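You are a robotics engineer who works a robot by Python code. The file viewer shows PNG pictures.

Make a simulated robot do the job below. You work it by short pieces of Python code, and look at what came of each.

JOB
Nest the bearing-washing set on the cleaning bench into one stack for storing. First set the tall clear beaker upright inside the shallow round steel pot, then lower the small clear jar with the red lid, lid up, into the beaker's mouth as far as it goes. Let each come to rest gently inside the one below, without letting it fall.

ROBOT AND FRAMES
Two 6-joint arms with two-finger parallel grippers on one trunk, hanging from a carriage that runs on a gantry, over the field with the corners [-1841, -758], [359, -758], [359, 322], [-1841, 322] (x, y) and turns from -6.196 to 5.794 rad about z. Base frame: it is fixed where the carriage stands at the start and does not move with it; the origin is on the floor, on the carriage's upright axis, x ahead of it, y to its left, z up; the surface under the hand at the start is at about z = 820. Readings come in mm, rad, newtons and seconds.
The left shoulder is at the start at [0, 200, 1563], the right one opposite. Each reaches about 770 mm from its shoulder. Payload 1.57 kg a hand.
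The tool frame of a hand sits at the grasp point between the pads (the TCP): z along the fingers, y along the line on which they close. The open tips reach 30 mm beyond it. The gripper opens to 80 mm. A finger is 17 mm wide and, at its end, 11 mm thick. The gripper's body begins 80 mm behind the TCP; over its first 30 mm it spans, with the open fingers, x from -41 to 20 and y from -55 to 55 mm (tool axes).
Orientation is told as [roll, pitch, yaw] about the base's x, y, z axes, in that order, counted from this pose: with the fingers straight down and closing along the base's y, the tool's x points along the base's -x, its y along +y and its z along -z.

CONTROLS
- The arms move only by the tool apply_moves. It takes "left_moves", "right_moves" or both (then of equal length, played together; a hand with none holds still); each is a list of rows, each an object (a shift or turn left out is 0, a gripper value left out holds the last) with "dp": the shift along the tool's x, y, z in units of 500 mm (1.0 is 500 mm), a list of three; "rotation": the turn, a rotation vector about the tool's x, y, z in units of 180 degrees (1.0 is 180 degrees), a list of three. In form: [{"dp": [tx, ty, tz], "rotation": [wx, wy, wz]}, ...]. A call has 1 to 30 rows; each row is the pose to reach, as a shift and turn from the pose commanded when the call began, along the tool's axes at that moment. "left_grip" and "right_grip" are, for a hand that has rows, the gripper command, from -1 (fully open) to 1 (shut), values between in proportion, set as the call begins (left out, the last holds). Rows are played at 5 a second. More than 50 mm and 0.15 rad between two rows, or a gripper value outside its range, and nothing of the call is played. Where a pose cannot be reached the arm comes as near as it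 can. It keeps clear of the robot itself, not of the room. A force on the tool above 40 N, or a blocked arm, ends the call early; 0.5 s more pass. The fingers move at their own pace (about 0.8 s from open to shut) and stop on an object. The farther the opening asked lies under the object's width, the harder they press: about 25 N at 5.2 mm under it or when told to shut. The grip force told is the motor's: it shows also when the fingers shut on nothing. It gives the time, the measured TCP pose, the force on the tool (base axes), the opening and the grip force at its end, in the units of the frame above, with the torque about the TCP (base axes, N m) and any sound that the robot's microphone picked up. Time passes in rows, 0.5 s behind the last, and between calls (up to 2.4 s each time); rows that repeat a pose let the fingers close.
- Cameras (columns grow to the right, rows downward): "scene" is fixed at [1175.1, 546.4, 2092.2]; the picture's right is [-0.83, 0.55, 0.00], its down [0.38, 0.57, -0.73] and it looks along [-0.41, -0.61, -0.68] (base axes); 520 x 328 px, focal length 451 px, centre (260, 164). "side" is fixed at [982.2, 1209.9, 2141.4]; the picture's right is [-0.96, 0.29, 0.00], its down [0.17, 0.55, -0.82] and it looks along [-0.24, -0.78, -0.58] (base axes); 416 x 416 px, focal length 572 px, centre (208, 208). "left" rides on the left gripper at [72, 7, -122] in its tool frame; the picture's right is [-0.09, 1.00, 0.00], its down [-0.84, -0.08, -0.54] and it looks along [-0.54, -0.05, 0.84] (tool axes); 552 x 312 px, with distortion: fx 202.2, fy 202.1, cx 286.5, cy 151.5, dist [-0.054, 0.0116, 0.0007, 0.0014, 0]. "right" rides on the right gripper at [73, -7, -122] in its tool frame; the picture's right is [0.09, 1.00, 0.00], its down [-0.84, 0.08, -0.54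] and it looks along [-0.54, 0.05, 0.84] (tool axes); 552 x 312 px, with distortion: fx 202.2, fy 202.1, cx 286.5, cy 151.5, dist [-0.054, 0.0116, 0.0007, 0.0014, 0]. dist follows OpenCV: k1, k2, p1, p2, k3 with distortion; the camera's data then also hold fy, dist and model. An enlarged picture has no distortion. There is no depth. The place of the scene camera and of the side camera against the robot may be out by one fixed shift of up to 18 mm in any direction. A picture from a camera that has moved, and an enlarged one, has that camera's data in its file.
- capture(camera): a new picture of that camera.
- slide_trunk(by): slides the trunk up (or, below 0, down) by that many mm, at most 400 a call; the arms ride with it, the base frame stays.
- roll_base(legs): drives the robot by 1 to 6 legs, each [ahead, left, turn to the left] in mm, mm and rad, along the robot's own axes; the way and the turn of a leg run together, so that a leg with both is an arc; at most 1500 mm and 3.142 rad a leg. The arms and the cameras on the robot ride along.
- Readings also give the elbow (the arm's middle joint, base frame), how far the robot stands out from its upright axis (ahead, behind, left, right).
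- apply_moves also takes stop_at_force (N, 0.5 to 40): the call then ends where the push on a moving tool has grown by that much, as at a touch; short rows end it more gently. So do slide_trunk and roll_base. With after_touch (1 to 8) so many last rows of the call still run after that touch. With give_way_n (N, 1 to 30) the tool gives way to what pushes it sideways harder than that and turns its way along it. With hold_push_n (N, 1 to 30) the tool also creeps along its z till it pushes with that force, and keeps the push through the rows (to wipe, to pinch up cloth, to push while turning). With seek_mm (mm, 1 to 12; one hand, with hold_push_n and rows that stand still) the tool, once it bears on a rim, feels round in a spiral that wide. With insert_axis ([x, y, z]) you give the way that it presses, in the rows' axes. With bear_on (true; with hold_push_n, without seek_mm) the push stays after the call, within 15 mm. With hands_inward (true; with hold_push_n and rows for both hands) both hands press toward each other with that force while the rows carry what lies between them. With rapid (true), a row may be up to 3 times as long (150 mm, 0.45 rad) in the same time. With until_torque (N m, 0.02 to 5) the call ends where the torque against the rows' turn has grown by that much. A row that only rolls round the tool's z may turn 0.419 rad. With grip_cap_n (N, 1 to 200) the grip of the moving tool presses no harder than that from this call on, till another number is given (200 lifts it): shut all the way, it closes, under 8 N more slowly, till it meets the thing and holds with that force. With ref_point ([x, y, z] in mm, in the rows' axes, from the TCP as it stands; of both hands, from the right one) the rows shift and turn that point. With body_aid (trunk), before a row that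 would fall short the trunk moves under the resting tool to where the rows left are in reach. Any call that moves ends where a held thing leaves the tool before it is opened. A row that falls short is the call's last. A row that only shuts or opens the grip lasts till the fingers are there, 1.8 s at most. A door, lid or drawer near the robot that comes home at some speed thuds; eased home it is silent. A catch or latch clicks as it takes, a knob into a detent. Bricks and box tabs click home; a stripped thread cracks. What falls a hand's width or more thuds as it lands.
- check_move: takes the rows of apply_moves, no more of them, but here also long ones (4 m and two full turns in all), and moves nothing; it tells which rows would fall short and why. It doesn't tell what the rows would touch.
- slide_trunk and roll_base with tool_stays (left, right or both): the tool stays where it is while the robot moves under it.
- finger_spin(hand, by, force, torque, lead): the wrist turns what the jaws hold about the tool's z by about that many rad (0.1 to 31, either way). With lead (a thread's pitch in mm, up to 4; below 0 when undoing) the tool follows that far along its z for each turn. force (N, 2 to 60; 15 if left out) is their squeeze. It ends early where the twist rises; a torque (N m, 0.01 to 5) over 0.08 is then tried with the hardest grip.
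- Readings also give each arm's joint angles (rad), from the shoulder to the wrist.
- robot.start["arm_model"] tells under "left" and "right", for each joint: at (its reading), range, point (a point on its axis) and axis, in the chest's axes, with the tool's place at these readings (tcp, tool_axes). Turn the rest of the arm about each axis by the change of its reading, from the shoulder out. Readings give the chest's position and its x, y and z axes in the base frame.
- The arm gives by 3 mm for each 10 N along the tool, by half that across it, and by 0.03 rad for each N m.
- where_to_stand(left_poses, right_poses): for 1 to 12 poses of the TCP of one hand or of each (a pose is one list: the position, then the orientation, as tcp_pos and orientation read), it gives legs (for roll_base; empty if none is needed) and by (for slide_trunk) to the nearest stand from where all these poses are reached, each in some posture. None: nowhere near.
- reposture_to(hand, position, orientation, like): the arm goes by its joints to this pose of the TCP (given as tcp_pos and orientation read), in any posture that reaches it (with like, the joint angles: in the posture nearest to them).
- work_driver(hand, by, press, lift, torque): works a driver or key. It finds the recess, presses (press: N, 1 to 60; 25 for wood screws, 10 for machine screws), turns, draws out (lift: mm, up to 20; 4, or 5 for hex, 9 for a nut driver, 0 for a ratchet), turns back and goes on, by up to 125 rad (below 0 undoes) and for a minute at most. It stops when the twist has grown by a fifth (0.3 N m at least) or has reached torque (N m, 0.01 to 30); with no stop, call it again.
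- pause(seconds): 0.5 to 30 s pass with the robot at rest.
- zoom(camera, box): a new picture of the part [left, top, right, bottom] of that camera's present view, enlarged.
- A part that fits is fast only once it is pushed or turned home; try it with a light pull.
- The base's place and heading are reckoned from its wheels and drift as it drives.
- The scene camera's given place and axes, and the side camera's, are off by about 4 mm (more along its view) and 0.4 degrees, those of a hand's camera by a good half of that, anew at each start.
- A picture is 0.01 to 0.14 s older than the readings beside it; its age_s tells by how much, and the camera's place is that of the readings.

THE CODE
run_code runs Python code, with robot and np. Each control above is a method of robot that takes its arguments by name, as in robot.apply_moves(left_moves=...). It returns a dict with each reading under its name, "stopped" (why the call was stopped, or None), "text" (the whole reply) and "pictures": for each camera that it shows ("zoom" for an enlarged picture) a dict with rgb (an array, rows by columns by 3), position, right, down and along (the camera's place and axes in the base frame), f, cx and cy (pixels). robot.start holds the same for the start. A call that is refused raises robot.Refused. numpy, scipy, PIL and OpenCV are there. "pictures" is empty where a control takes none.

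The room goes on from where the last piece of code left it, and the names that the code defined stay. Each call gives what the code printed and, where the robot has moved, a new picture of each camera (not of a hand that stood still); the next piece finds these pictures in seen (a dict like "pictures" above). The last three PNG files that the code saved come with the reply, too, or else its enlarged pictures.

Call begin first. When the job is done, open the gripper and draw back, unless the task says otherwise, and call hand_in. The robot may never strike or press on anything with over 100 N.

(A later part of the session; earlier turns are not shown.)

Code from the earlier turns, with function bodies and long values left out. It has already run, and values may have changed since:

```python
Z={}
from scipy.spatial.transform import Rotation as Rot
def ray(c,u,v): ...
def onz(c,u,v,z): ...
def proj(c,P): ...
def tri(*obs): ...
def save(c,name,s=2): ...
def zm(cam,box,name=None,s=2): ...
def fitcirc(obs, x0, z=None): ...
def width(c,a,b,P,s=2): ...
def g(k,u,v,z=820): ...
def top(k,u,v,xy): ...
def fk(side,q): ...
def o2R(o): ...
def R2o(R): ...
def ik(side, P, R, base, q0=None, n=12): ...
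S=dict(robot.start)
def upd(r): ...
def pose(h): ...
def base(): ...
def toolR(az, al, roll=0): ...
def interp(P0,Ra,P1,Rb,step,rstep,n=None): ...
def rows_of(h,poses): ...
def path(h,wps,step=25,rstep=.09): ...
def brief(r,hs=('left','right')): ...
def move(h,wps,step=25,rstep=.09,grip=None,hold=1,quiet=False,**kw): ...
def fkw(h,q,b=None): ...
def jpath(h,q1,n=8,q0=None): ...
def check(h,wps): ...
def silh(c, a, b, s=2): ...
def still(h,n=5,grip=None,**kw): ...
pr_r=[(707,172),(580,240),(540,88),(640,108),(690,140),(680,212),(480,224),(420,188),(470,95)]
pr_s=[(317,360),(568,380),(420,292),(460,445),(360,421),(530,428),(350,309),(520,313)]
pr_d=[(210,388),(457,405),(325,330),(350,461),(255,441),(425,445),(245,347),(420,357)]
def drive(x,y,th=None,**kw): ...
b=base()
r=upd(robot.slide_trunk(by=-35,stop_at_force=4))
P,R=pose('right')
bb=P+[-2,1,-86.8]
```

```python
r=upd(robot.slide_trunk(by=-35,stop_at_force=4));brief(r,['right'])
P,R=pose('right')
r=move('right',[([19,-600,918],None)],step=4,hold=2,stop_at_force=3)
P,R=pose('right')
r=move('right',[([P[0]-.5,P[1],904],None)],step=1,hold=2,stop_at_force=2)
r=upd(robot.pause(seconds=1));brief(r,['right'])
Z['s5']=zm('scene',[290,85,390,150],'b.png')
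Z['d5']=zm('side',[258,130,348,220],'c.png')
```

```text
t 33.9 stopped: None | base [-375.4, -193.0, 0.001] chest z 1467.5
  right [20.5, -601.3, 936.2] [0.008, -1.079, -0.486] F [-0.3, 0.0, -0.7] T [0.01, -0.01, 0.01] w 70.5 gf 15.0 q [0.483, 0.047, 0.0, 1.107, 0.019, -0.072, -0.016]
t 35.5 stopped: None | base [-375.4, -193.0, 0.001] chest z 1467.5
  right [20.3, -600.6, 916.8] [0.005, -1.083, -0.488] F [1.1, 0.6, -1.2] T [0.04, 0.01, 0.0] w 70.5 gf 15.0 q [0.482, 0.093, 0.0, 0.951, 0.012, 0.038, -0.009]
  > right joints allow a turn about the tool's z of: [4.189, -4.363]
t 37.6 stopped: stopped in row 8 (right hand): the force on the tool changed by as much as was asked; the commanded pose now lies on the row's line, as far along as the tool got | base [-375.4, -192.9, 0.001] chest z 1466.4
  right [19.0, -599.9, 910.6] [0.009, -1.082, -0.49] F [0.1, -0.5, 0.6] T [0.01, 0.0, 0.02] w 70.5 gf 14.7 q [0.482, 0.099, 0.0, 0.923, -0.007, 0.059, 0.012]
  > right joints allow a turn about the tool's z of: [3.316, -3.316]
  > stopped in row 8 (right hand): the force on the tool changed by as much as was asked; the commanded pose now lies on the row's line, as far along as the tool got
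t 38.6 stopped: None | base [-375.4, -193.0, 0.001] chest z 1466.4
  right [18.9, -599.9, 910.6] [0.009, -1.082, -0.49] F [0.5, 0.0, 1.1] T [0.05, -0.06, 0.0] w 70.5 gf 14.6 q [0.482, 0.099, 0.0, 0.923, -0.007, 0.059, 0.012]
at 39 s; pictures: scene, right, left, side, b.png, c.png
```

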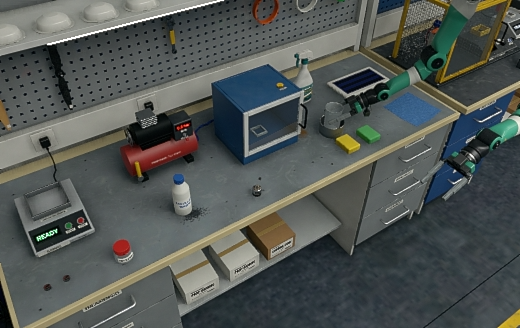

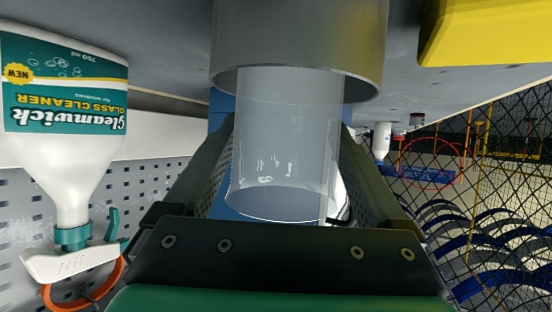

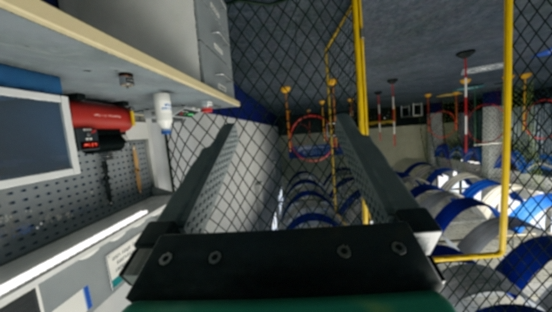

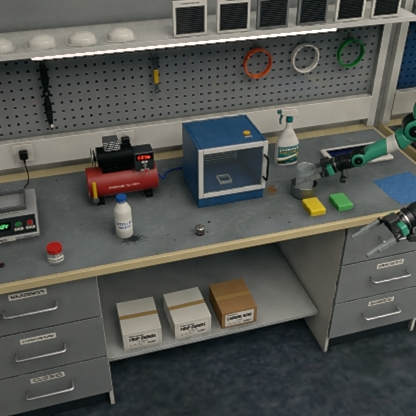

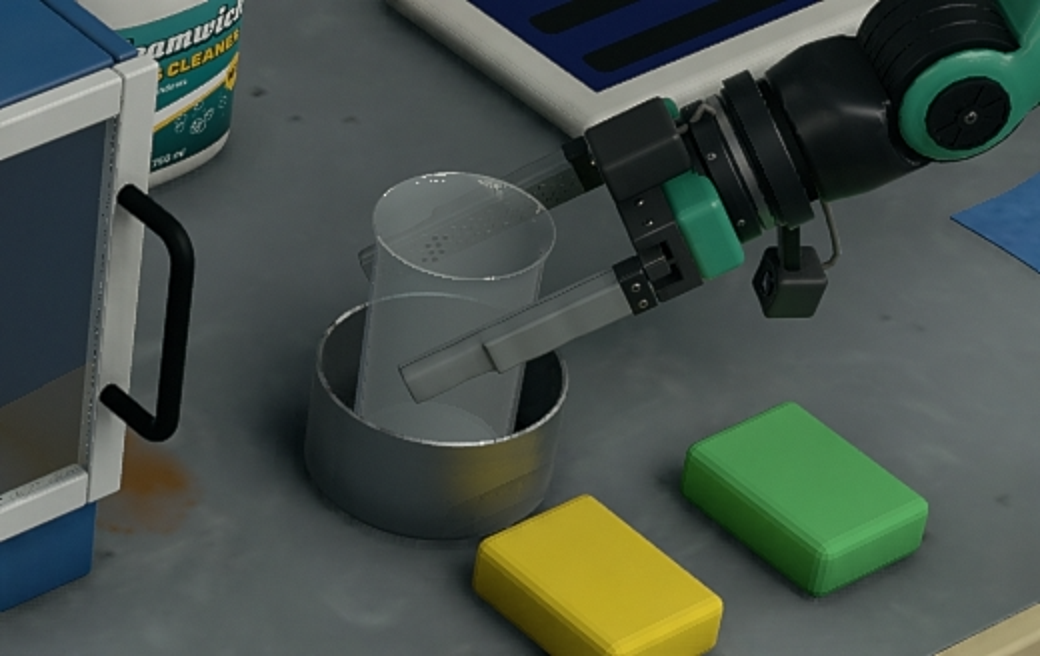

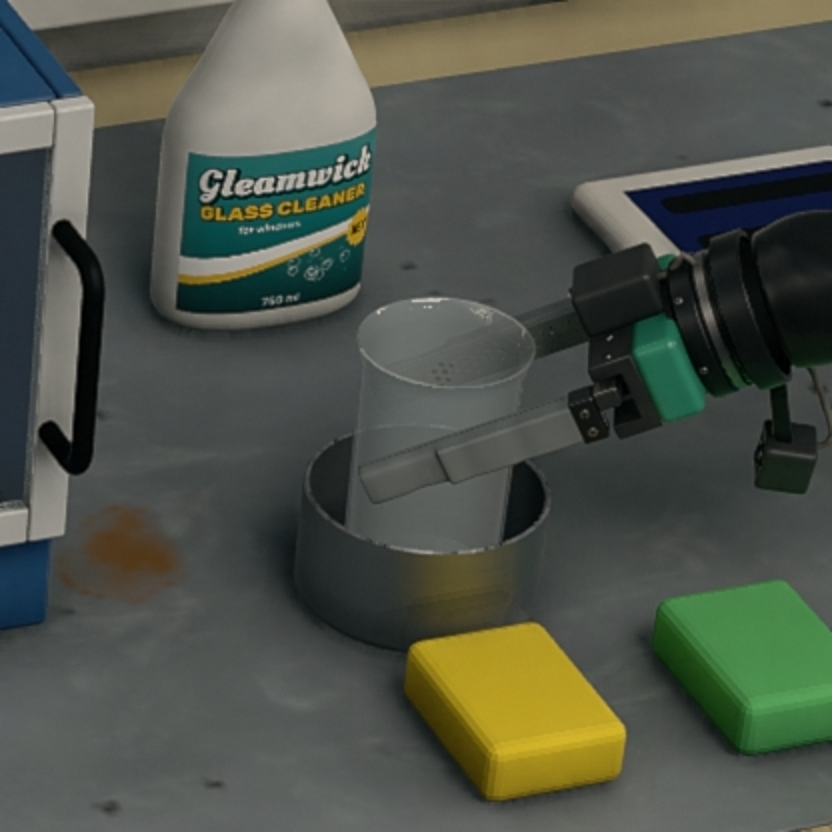

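```python
Pplace,Rplace=pose('right')
r=still('right',7,grip=-1)
P,R=pose('right')
w=[(P-R[:,2]*95,None)]
if check('right',w) and S['right_width']>78:
    r=move('right',w,step=8,hold=2,stop_at_force=3)
    Z['r6']=zm('right',[166,0,406,180],'a.png')
    Z['s6']=zm('scene',[290,85,390,150],'b.png')
```

```text
t 40.4 stopped: None | base [-375.4, -193.0, 0.001] chest z 1466.4
  right [18.9, -599.9, 910.6] [0.009, -1.082, -0.49] F [0.6, -0.1, 0.4] T [-0.01, -0.02, 0.01] w 80.0 gf 0.1 q [0.482, 0.099, 0.0, 0.923, -0.007, 0.059, 0.012]
  > right joints allow a turn about the tool's z of: [3.316, -3.316]
every row is in reach
t 44.8 stopped: None | base [-375.4, -193.0, 0.001] chest z 1466.4
  right [-54.3, -561.5, 954.9] [0.009, -1.082, -0.49] F [0.1, -0.2, 0.0] T [-0.03, 0.02, -0.01] w 80.0 gf 0.2 q [0.476, -0.276, 0.0, 1.536, -0.024, -0.178, 0.031]
  > right joints allow a turn about the tool's z of: [2.967, -3.142]
at 45 s; pictures: scene, right, side, a.png, b.png
```

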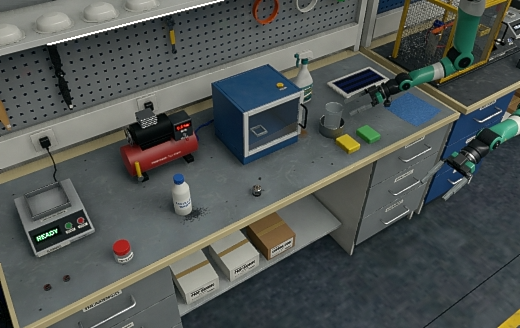

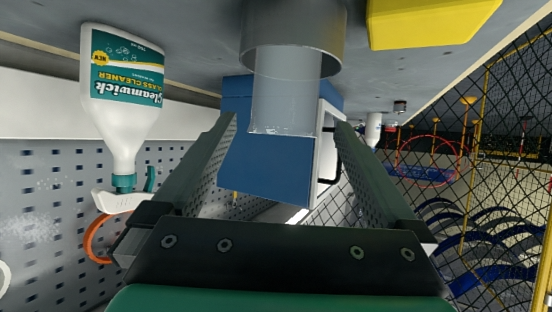

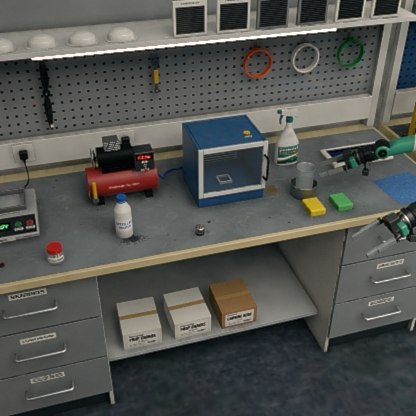

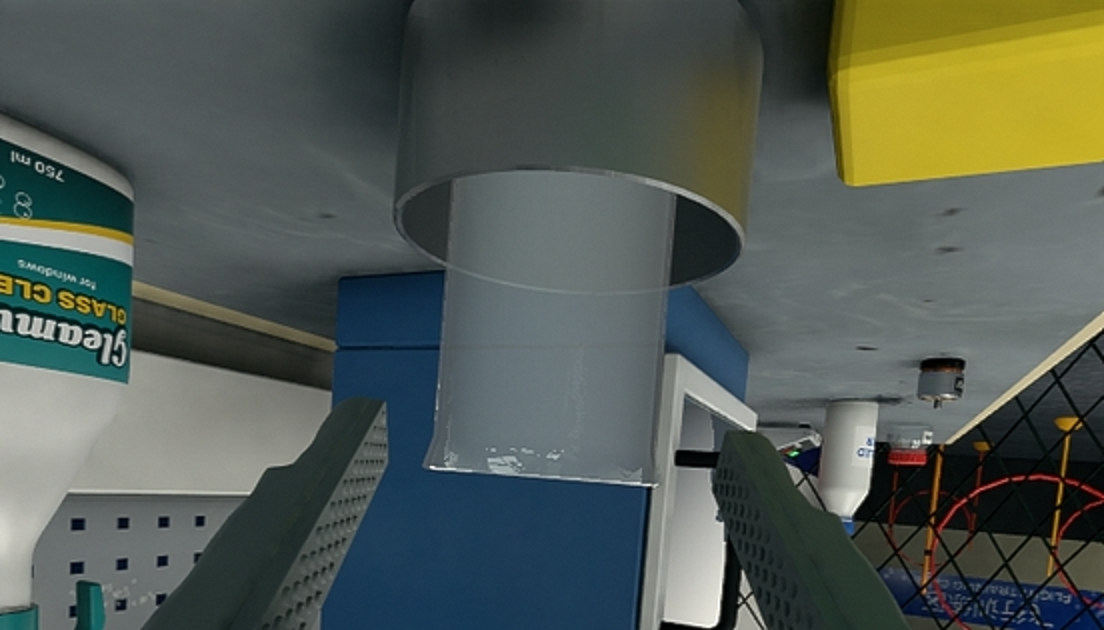

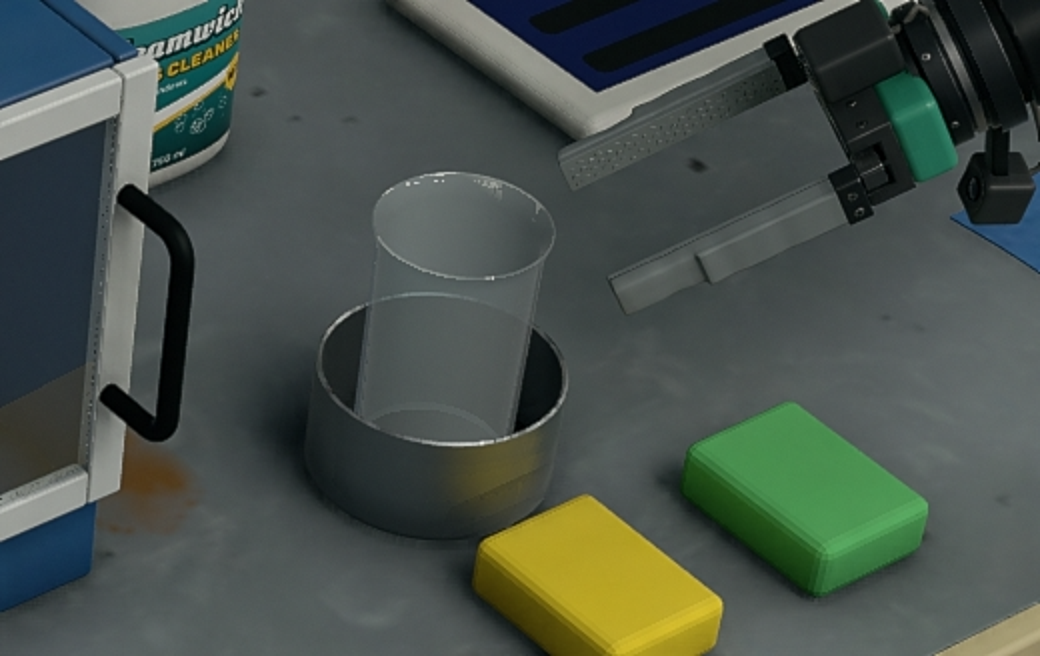

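```python
c=Z['r6']
for a,b in [((423,467),(659,486)),((436,410),(660,425)),((448,200),(675,215)),((393,212),(746,240))]:
    az,h=silh(c,a,b);o=c['position'];d=np.linalg.norm([17-o[0],-599-o[1]])
    print((o[:2]+d*np.array([np.cos(az),np.sin(az)])),2*d*np.sin(h))
print(fitcirc([(c,[(393,212),(746,240),(550,167),(600,294),(450,175),(680,188),(447,268),(680,286)],2)],[20,-600,54,0],872))
r=upd(robot.slide_trunk(by=160));brief(r,['right'])
r=drive(-375,0);brief(r)
J=np.array([1041,-465,895.])
for by in (-250,-320):
  az=np.degrees(np.arctan2(J[1]-by,J[0]-355))
  for al in (12,20):
    for cz in (1340,1370,1400):
        print(by,round(az),al,cz,ik('left',J,toolR(az,al),[355,by,np.radians(az-90),cz],q0=[1.57,.7,0,.7,0,-.8,0],n=1))
```

```text
[  16.37 -600.28] 76.34362247962723
[  16.71 -599.6 ] 72.00430059848577
[  16.37 -600.29] 71.17172105221604
[  17.69 -597.57] 109.09332845589282
(array([  25.8, -601.9,   57.1]), array([-0.6,  0.3, -0.4, -0. , -0.3,  0.8,  1. , -0.9]))
t 47.4 stopped: None | base [-375.4, -193.0, 0.001] chest z 1625.8
  right [-55.0, -560.9, 1115.5] [0.009, -1.082, -0.49] F [-0.4, 0.1, -1.0] T [0.01, 0.03, -0.02] w 80.0 gf 0.0 q [0.476, -0.278, 0.0, 1.538, -0.026, -0.176, 0.033]
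t 49.1 stopped: None | base [-377.1, -8.6, -0.005] chest z 1625.3
  left [98.2, 189.8, 1193.5] [0.004, -1.097, -0.007] F [-0.5, -0.4, 0.3] T [-0.03, 0.0, 0.02] w 80.0 gf 0.0 q [-0.01, 0.014, 0.0, 1.585, -0.014, -0.503, 0.014]
  right [-56.8, -371.2, 1117.1] [0.012, -1.082, -0.495] F [-0.1, 0.1, -0.6] T [0.03, 0.01, 0.02] w 80.0 gf 0.1 q [0.476, -0.278, 0.0, 1.538, -0.021, -0.178, 0.028]
-250 -17 12 1340 []
-250 -17 12 1370 []
-250 -17 12 1400 []
-250 -17 20 1340 []
-250 -17 20 1370 []
-250 -17 20 1400 []
-320 -12 12 1340 []
-320 -12 12 1370 []
-320 -12 12 1400 []
-320 -12 20 1340 []
-320 -12 20 1370 []
-320 -12 20 1400 []
at 49 s; pictures: scene, right, left, side
```

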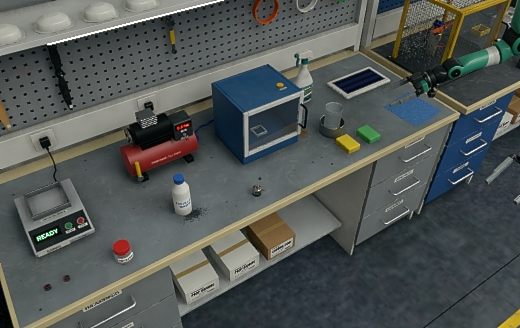

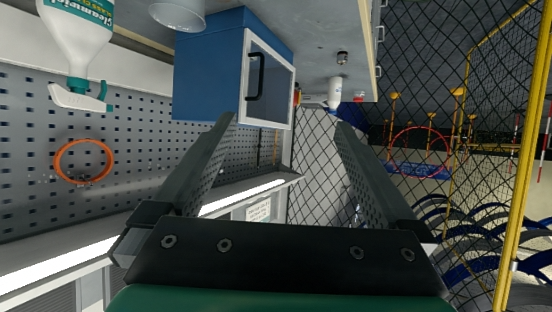

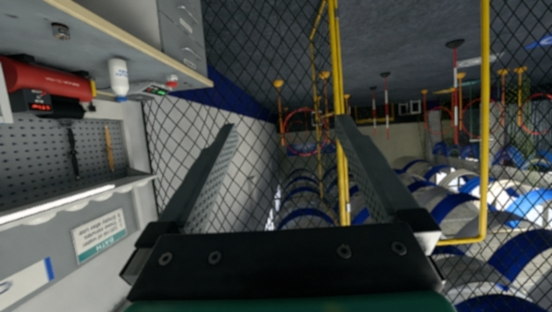

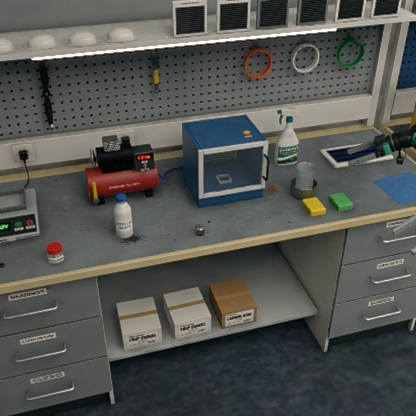

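```python
for by in (-350,-465):
  az=np.degrees(np.arctan2(J[1]-by,J[0]-355))
  for al in (10,15,20,25,30):
    for cz in (1380,1400,1420,1440):
        s=ik('left',J,toolR(az,al),[355,by,np.radians(az-90),cz],q0=[1.57,.7,0,.7,0,-.8,0],n=1)
        if s: print(by,round(az),al,cz,s)
# other postures with a vertical hand (side tilt allowed)
for al,sd in ((0,0),(0,10),(0,15),(-5,15)):
    R=Rot.from_euler('x',sd,degrees=True).as_matrix()@toolR(0,al,90)
    for cz in (1250,1320):
        print(al,sd,cz,ik('left',J,R,[355,-465,-np.pi/2,cz],n=8))
```

```text
-350 -10 10 1400 [array([ 1.57,  1.  ,  0.  ,  0.03,  0.  , -0.87, -0.  ])]
-350 -10 20 1440 [array([ 1.57,  0.65,  0.  ,  0.57,  0.  , -0.87, -0.  ])]
-350 -10 25 1440 [array([ 1.57,  0.54,  0.  ,  0.74,  0.  , -0.85, -0.  ])]
-350 -10 30 1420 [array([ 1.57,  0.43,  0.  ,  0.99,  0.  , -0.9 , -0.  ])]
-350 -10 30 1440 [array([ 1.57,  0.46,  0.  ,  0.84,  0.  , -0.78, -0.  ])]
-465 0 10 1420 [array([ 1.57,  0.93,  0.  ,  0.09, -0.  , -0.85,  0.  ])]
-465 0 15 1440 [array([ 1.57,  0.71,  0.  ,  0.46, -0.  , -0.92,  0.  ])]
-465 0 20 1440 [array([ 1.57,  0.58,  0.  ,  0.71, -0.  , -0.94,  0.  ])]
-465 0 25 1440 [array([ 1.57,  0.49,  0.  ,  0.84, -0.  , -0.89,  0.  ])]
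-465 0 30 1420 [array([ 1.57,  0.38,  0.  ,  1.06, -0.  , -0.92,  0.  ])]
-465 0 30 1440 [array([ 1.57,  0.42,  0.  ,  0.92, -0.  , -0.82,  0.  ])]
0 0 1250 []
0 0 1320 []
0 10 1250 []
0 10 1320 []
0 15 1250 []
0 15 1320 []
-5 15 1250 []
-5 15 1320 []
at 49 s; pictures: none, as the robot has not moved
```

```python
r=drive(50,50);brief(r)
r=upd(robot.roll_base(legs=[[0,0,float(np.radians(-99.5)-base()[2])]]));brief(r)
def goq(h,q):
    q=np.array(q,float);P,R,_=fkw(h,q)
    r=upd(robot.reposture_to(hand=h,position=P.tolist(),orientation=R2o(R).tolist(),like=q.tolist()));brief(r,[h]);return r
for h,q in (('right',[1.3,.3,0,1.6,0,-.5,0]),('left',[1.57,.54,0,.74,0,-.85,0])):
    print(h,np.array([p for p,R in jpath(h,np.array(q),6)]).round(0).tolist())
```

```text
t 51.8 stopped: None | base [40.4, 56.7, -0.005] chest z 1626.0
  left [515.4, 251.2, 1191.6] [0.003, -1.095, -0.005] F [0.6, -0.1, -0.1] T [0.01, -0.02, -0.02] w 80.0 gf 0.1 q [-0.01, 0.014, 0.0, 1.585, -0.014, -0.503, 0.016]
  right [362.8, -311.2, 1116.0] [0.012, -1.082, -0.491] F [-0.5, -0.8, -0.3] T [0.0, -0.01, -0.02] w 80.0 gf 0.1 q [0.476, -0.279, 0.0, 1.539, -0.021, -0.178, 0.028]
t 56.3 stopped: None | base [46.4, 55.4, -1.735] chest z 1626.0
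  left [157.7, -444.7, 1193.5] [0.006, -1.098, -1.742] F [-1.1, 0.2, 0.3] T [0.01, 0.0, 0.0] w 80.0 gf 0.1 q [-0.01, 0.014, 0.0, 1.585, -0.016, -0.503, 0.017]
  right [-372.0, -201.8, 1116.9] [0.01, -1.084, -2.229] F [0.1, -0.1, -0.5] T [0.0, 0.05, 0.01] w 80.0 gf 0.1 q [0.476, -0.279, 0.0, 1.539, -0.019, -0.178, 0.026]
right [[-435.0, -200.0, 1147.0], [-505.0, -184.0, 1181.0], [-572.0, -152.0, 1219.0], [-633.0, -105.0, 1261.0], [-684.0, -44.0, 1305.0], [-724.0, 27.0, 1353.0]]
left [[288.0, -461.0, 1164.0], [415.0, -440.0, 1139.0], [533.0, -384.0, 1117.0], [629.0, -296.0, 1100.0], [697.0, -184.0, 1087.0], [730.0, -58.0, 1079.0]]
at 56 s; pictures: scene, right, left, side
```

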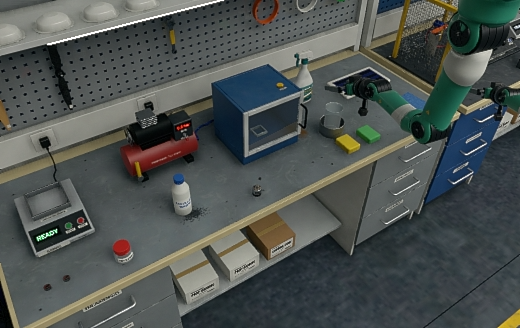

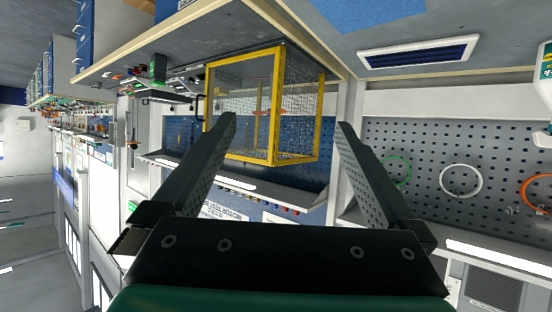

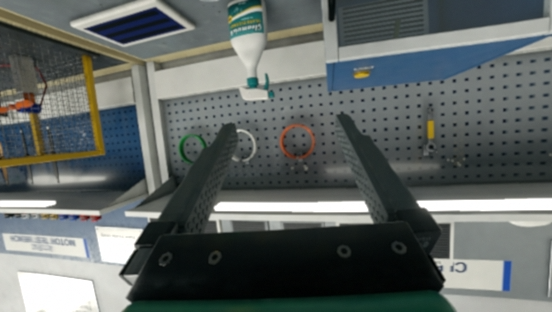

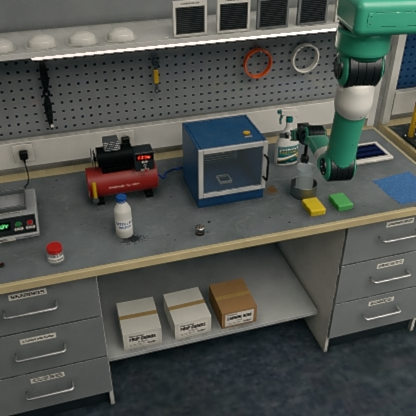

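```python
goq('right',[1.5,.2,0,1.6,0,-.5,0]);goq('left',[1.57,.54,0,.74,0,-.85,0])
r=drive(352,-348);brief(r)
r=upd(robot.slide_trunk(by=-110));brief(r,['left'])
Z['l1']=zm('left',[176,20,396,200],'a.png')
Z['s7']=zm('scene',[70,190,190,280],'b.png')
```

```text
t 58.5 stopped: None | base [46.5, 55.4, -1.735] chest z 1626.0
  right [-694.3, 138.7, 1296.5] [0.003, -1.298, 3.049] F [-0.7, -0.1, -0.3] T [-0.04, -0.01, 0.0] w 80.0 gf 0.0 q [1.504, 0.188, 0.0, 1.62, 0.017, -0.51, -0.017]
t 61.7 stopped: None | base [46.4, 55.4, -1.735] chest z 1626.0
  left [730.5, -57.7, 1080.0] [-0.003, -0.431, -0.161] F [-0.6, 0.1, -0.3] T [-0.01, -0.01, 0.02] w 80.0 gf 0.0 q [1.58, 0.562, 0.0, 0.7, 0.009, -0.831, -0.012]
t 64.8 stopped: None | base [341.7, -351.9, -1.732] chest z 1626.8
  left [1028.5, -461.6, 1078.1] [-0.003, -0.43, -0.157] F [1.0, 0.2, -0.5] T [-0.02, -0.04, -0.02] w 80.0 gf 0.0 q [1.58, 0.564, 0.0, 0.698, 0.007, -0.831, -0.01]
  right [-396.1, -271.6, 1297.1] [-0.006, -1.299, 3.058] F [-0.9, 0.3, -0.3] T [0.03, 0.01, 0.03] w 80.0 gf 0.1 q [1.503, 0.187, 0.0, 1.623, 0.005, -0.51, -0.007]
t 66.8 stopped: None | base [342.0, -352.1, -1.732] chest z 1516.2
  left [1029.5, -462.8, 969.1] [-0.003, -0.43, -0.157] F [-0.4, 0.1, 0.8] T [0.01, -0.01, 0.01] w 80.0 gf 0.1 q [1.58, 0.564, 0.0, 0.698, 0.007, -0.831, -0.009]
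at 67 s; pictures: scene, right, left, side, a.png, b.png
```

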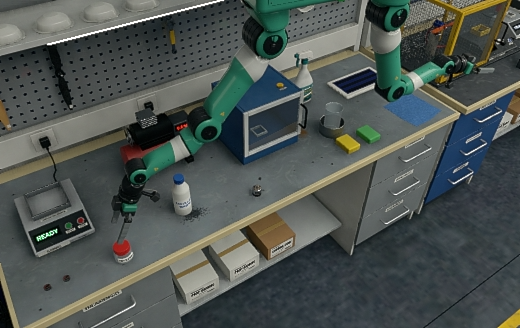

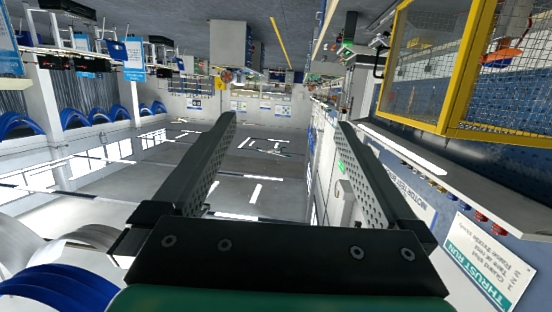

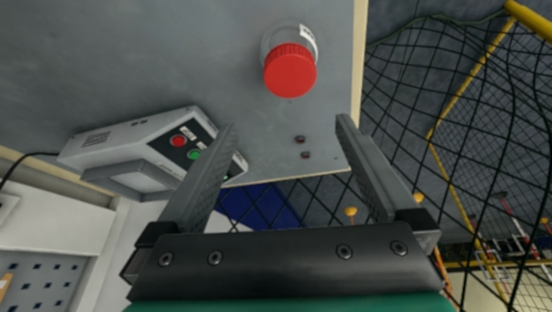

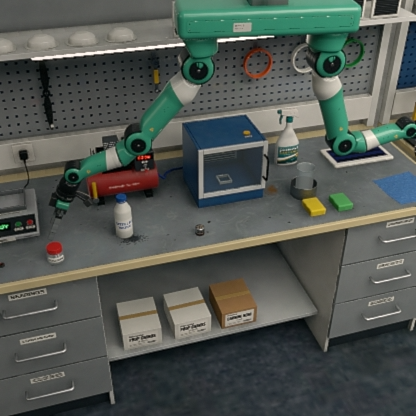

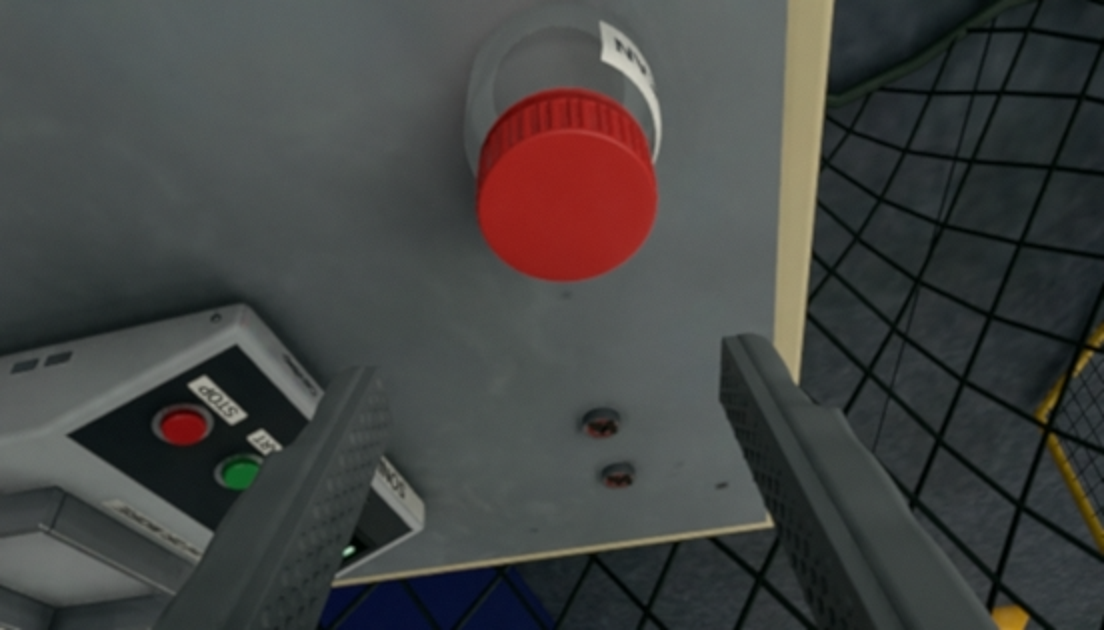

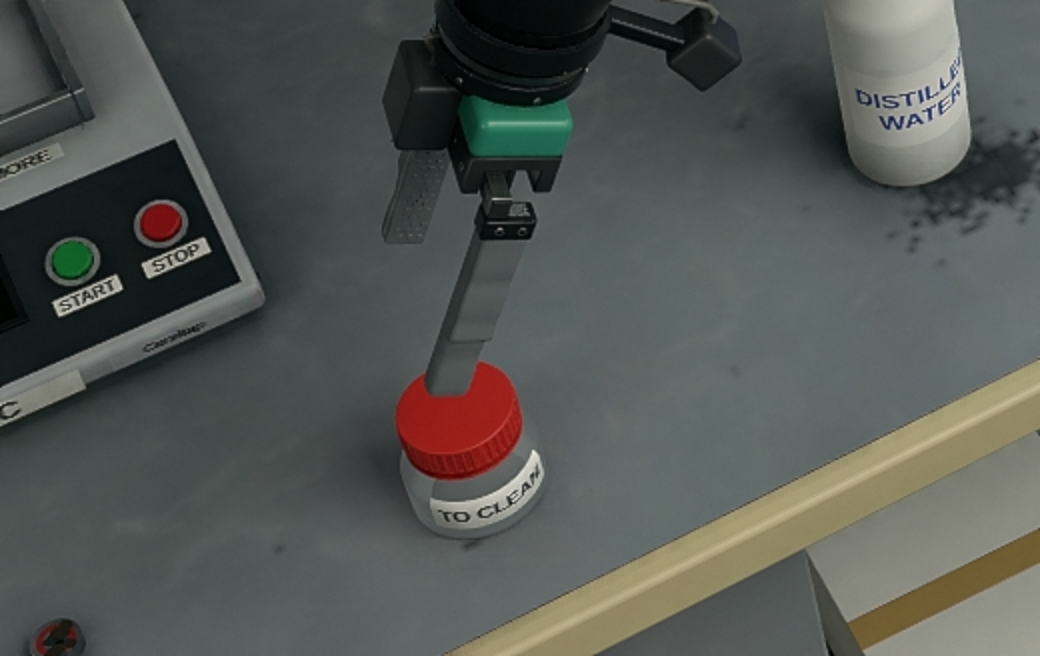

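```python
def redmask(c):
    a=c['rgb'].astype(int);return (a[...,0]>70)&(a[...,0]>2*a[...,1])&(a[...,0]>2*a[...,2])
lid1=[(477,205),(658,195),(568,129),(563,282),(503,153),(632,150),(503,258),(630,255)]
for z in (870,874,878,882): print(z,fitcirc([(Z['l1'],lid1,2)],[1040,-465,26,0],z)[0])
r=upd(robot.slide_trunk(by=-38));brief(r,['left'])
Z['l2']=zm('left',[196,30,376,170],'a.png')
Z['d7']=zm('side',[15,200,95,280],'b.png')
```

```text
870 [1050.7 -459.6   27.8]
874 [1047.6 -459.1   27.1]
878 [1044.6 -458.6   26.5]
882 [1041.6 -458.1   25.9]
t 67.9 stopped: None | base [342.0, -352.1, -1.732] chest z 1479.2
  left [1029.1, -463.6, 931.8] [-0.003, -0.43, -0.157] F [-0.6, -0.2, 0.1] T [0.0, 0.02, -0.04] w 80.0 gf 0.0 q [1.58, 0.567, 0.0, 0.688, 0.007, -0.822, -0.009]
at 68 s; pictures: scene, right, left, side, a.png, b.png
```

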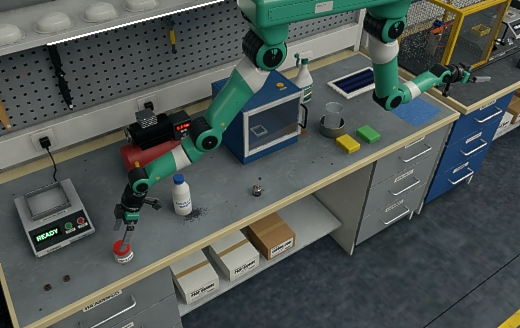

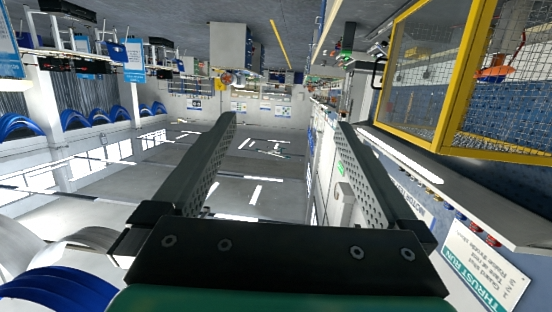

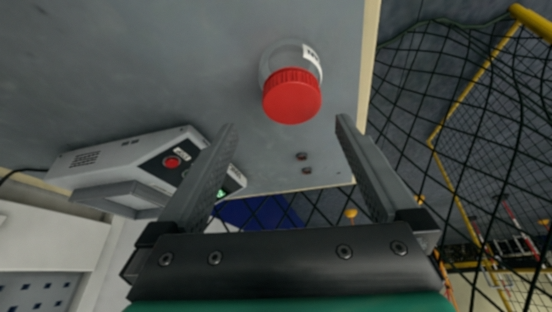

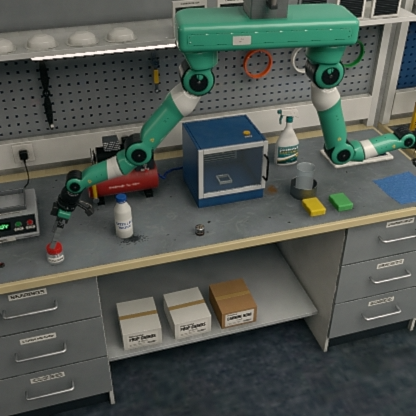

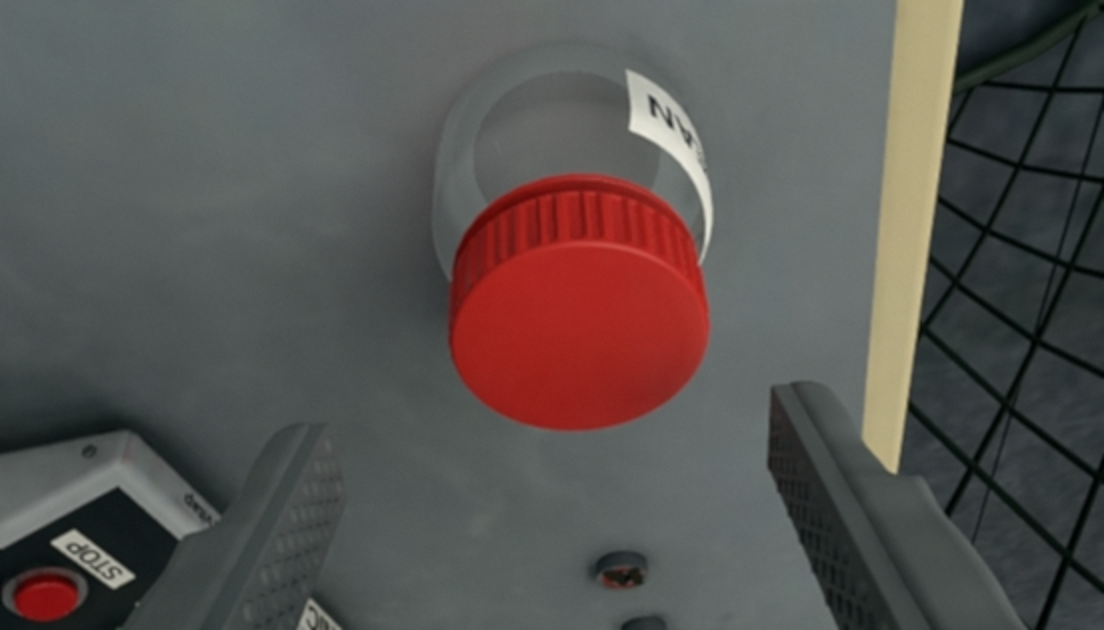

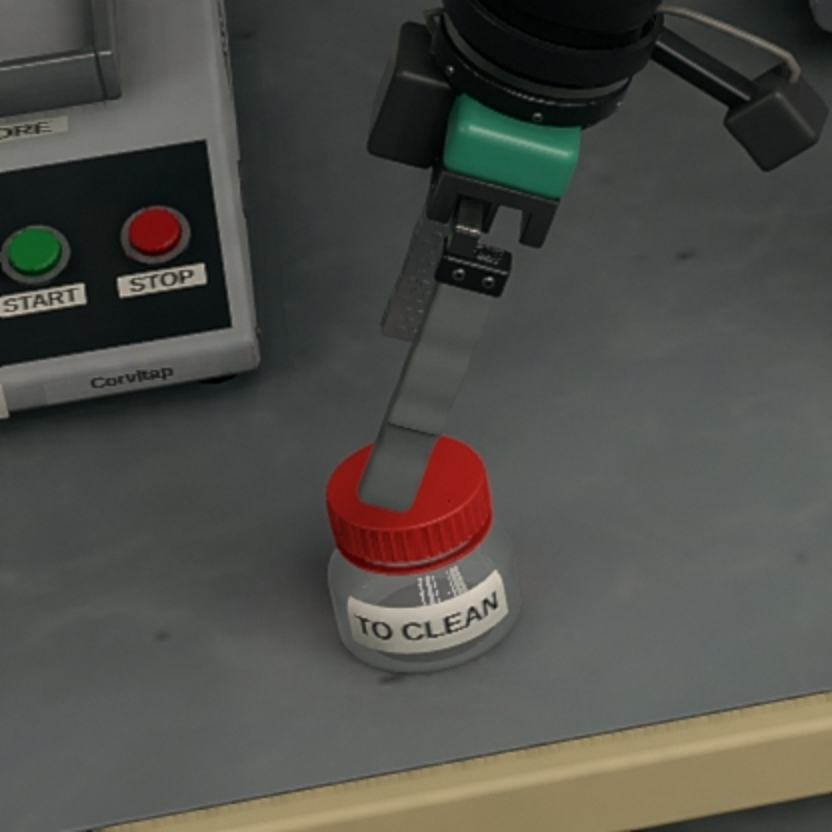

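```python
lid2=[(450,340),(710,322),(580,241),(572,431),(490,270),(670,266),(490,403),(665,398)]
for z in (870,874,878,882): print(z,fitcirc([(Z['l2'],lid2,2)],[1040,-465,26,0],z)[0])
print(fitcirc([(Z['l1'],lid1,2),(Z['l2'],lid2,2)],[1040,-465,26,877]))
c=Z['l2']
az,h=silh(c,(432,215),(714,205));o=c['position'];d=np.linalg.norm([1045-o[0],-459-o[1]]);print('body',2*d*np.sin(h))
az,h=silh(c,(449,330),(709,310));print('lid',2*d*np.sin(h))
u=np.array([np.cos(az),np.sin(az)]);ctr=np.array([1045,-459.])
for nm,uv,rr in (('lid top',(580,241),26.3),('lid low',(582,190),26.7),('ring',(582,175),26),('base',(572,42),29)):
    print(nm,top('l2',*uv,ctr-u*rr))
P,R=pose('left');print(proj(c,[P+R@[x,y,30] for x in (8.5,-8.5) for y in (-40,40)])*2)
```

```text
870 [1052.3 -461.    28.1]
874 [1048.4 -460.4   27.3]
878 [1044.5 -459.7   26.5]
882 [1040.6 -459.    25.7]
(array([1044.1, -459. ,   26.4,  878.6]), array([-0.3,  1. , -0.2,  0.5, -0.2,  0.3, -0.9, -0.1,  0.8,  0. , -0.2,  0.8,  0.5, -0.7, -0.2, -1.2]))
body 64.58681946980359
lid 54.53343118102928
lid top [1019. -454.  878.]
lid low [1019. -453.  863.]
ring [1020. -452.  858.]
base [1017. -452.  815.]
[[335.68 417.48]
 [764.73 380.72]
 [355.08 495.96]
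 [761.49 463.  ]]
at 68 s; pictures: none, as the robot has not moved
```

```python
P,R=pose('left');Rj=toolR(-9,24.6)
T=np.array([1046.3,-459.6,870])-30*Rj[:,2];print(T)
w=[([T[0],T[1],P[2]],Rj)]
if check('left',w):
    r=move('left',w,step=4,hold=3)
    r=upd(robot.slide_trunk(by=float(T[2]-S['left_tcp_pos'][2]),stop_at_force=3));brief(r,['left'])
    Z['l3']=zm('left',[196,50,376,190],'a.png')
    Z['d7']=zm('side',[15,200,95,280],'b.png')
```

```text
[1033.97 -457.65  897.28]
every row is in reach
t 68.9 stopped: None | base [341.9, -352.1, -1.732] chest z 1479.2
  left [1035.2, -456.5, 932.2] [-0.003, -0.43, -0.157] F [0.0, -0.5, 0.5] T [0.0, 0.01, 0.0] w 80.0 gf 0.1 q [1.595, 0.599, 0.0, 0.627, 0.017, -0.794, -0.031]
  > left joints allow a turn about the tool's z of: [2.967, -2.967]
t 71.7 stopped: None | base [341.9, -352.1, -1.732] chest z 1443.0
  left [1035.3, -456.2, 898.3] [-0.003, -0.43, -0.157] F [1.2, -0.4, 0.8] T [0.0, -0.01, 0.03] w 80.0 gf 0.0 q [1.595, 0.592, 0.0, 0.644, 0.017, -0.806, -0.031]
at 72 s; pictures: scene, right, left, side, a.png, b.png
```

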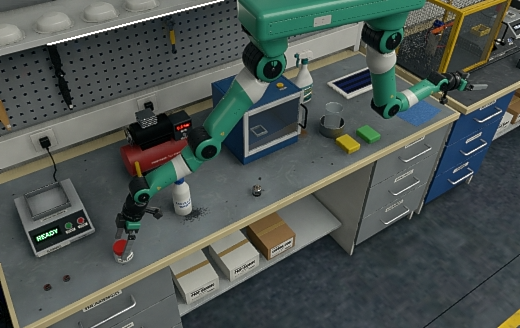

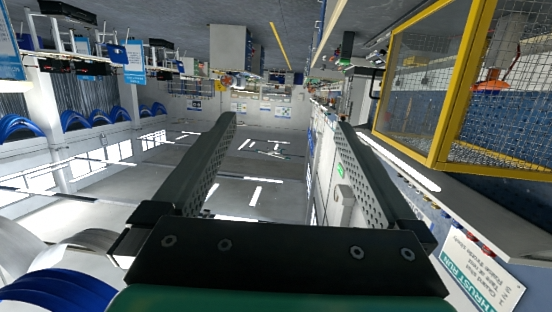

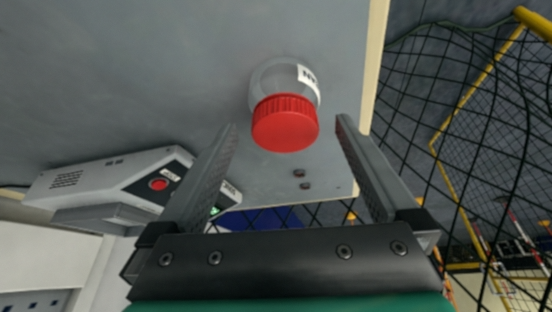

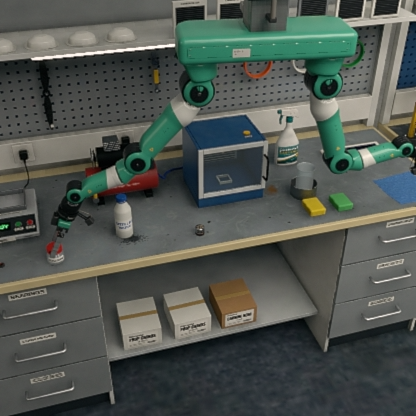

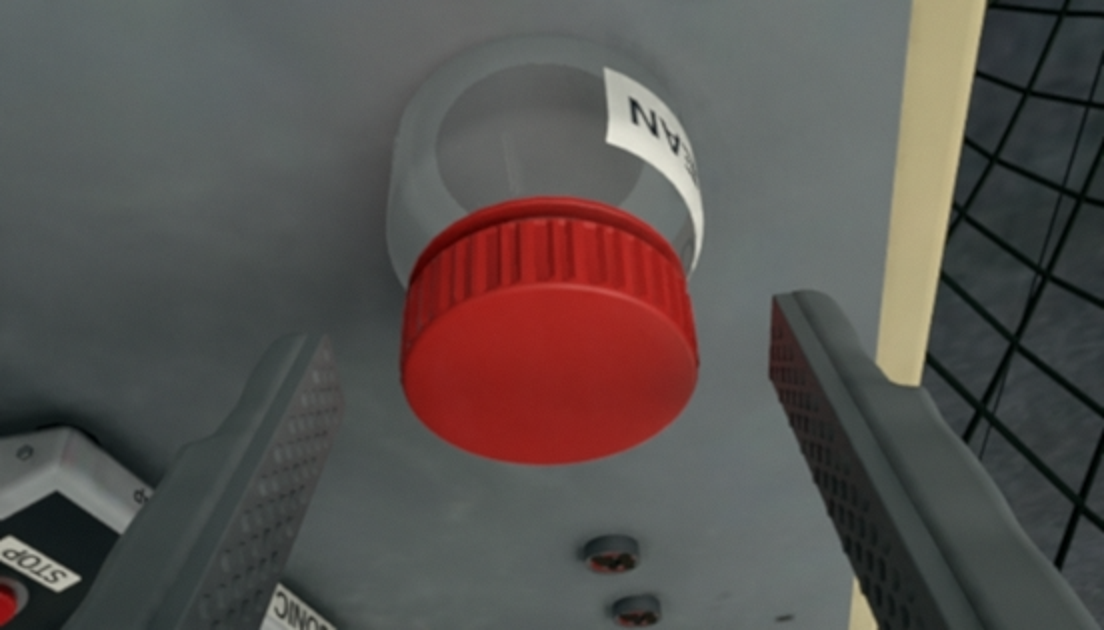

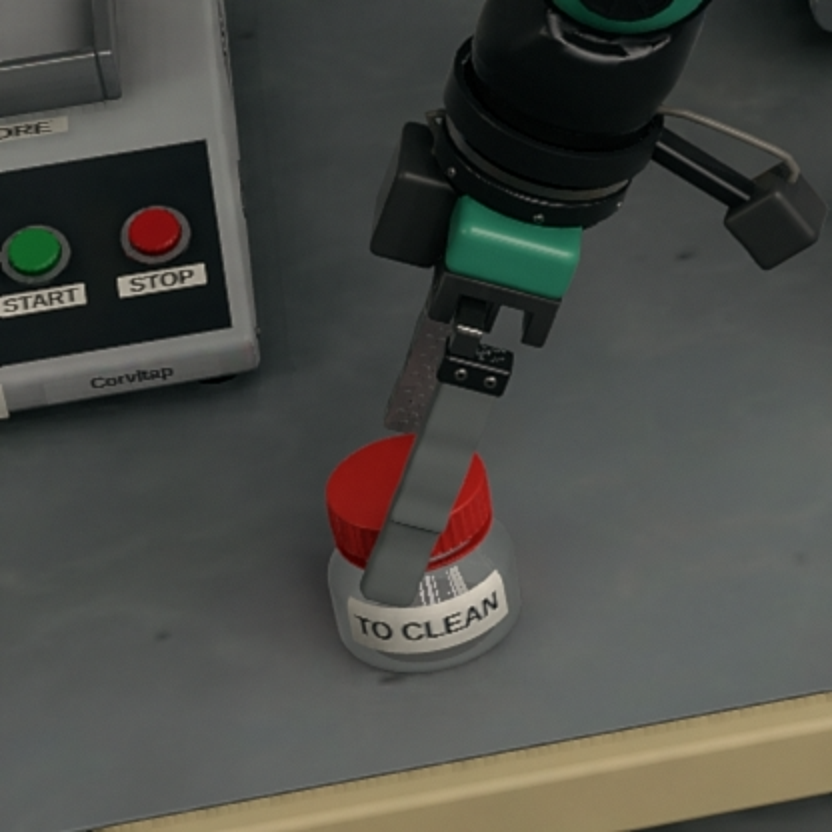

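```python
r=move('left',[([1033.5,-457.4,896.8],None)],step=1,hold=3)
r=still('left',9,grip=1,grip_cap_n=20)
Pj,Rjm=pose('left')
Z['l4']=zm('left',[196,50,376,190],'a.png')
if 48<S['left_width']<57:
    r=upd(robot.slide_trunk(by=25));brief(r,['left'])
    r=upd(robot.pause(seconds=1));brief(r,['left'])
    Z['l5']=zm('left',[196,50,376,190],'b.png')
    Z['d7']=zm('side',[15,200,95,280],'c.png')
```

```text
t 73.0 stopped: None | base [341.9, -352.1, -1.732] chest z 1443.1
  left [1032.1, -456.3, 894.3] [-0.003, -0.43, -0.157] F [-0.9, -0.4, 0.9] T [-0.03, 0.03, -0.02] w 80.0 gf 0.1 q [1.593, 0.588, 0.0, 0.642, 0.016, -0.799, -0.03]
  > left joints allow a turn about the tool's z of: [2.967, -2.967]
t 76.0 stopped: None | base [341.9, -352.1, -1.732] chest z 1443.1
  left [1032.2, -456.3, 894.3] [-0.003, -0.43, -0.157] F [0.2, -0.7, -0.3] T [-0.02, -0.02, 0.0] w 51.4 gf 18.6 q [1.593, 0.588, 0.0, 0.642, 0.017, -0.799, -0.03]
  > left joints allow a turn about the tool's z of: [2.967, -2.967]
t 77.0 stopped: None | base [341.9, -352.1, -1.732] chest z 1468.5
  left [1032.9, -457.1, 918.9] [-0.003, -0.43, -0.157] F [0.0, -0.3, 0.5] T [-0.02, 0.02, 0.01] w 51.4 gf 18.9 q [1.593, 0.588, 0.0, 0.641, 0.016, -0.799, -0.03]
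t 78.0 stopped: None | base [341.9, -352.1, -1.732] chest z 1468.5
  left [1033.0, -457.3, 919.0] [-0.003, -0.43, -0.157] F [-0.4, -0.6, 0.4] T [0.01, 0.0, 0.01] w 51.4 gf 18.7 q [1.593, 0.588, 0.0, 0.642, 0.016, -0.799, -0.03]
at 78 s; pictures: scene, right, left, side, a.png, b.png, c.png
```

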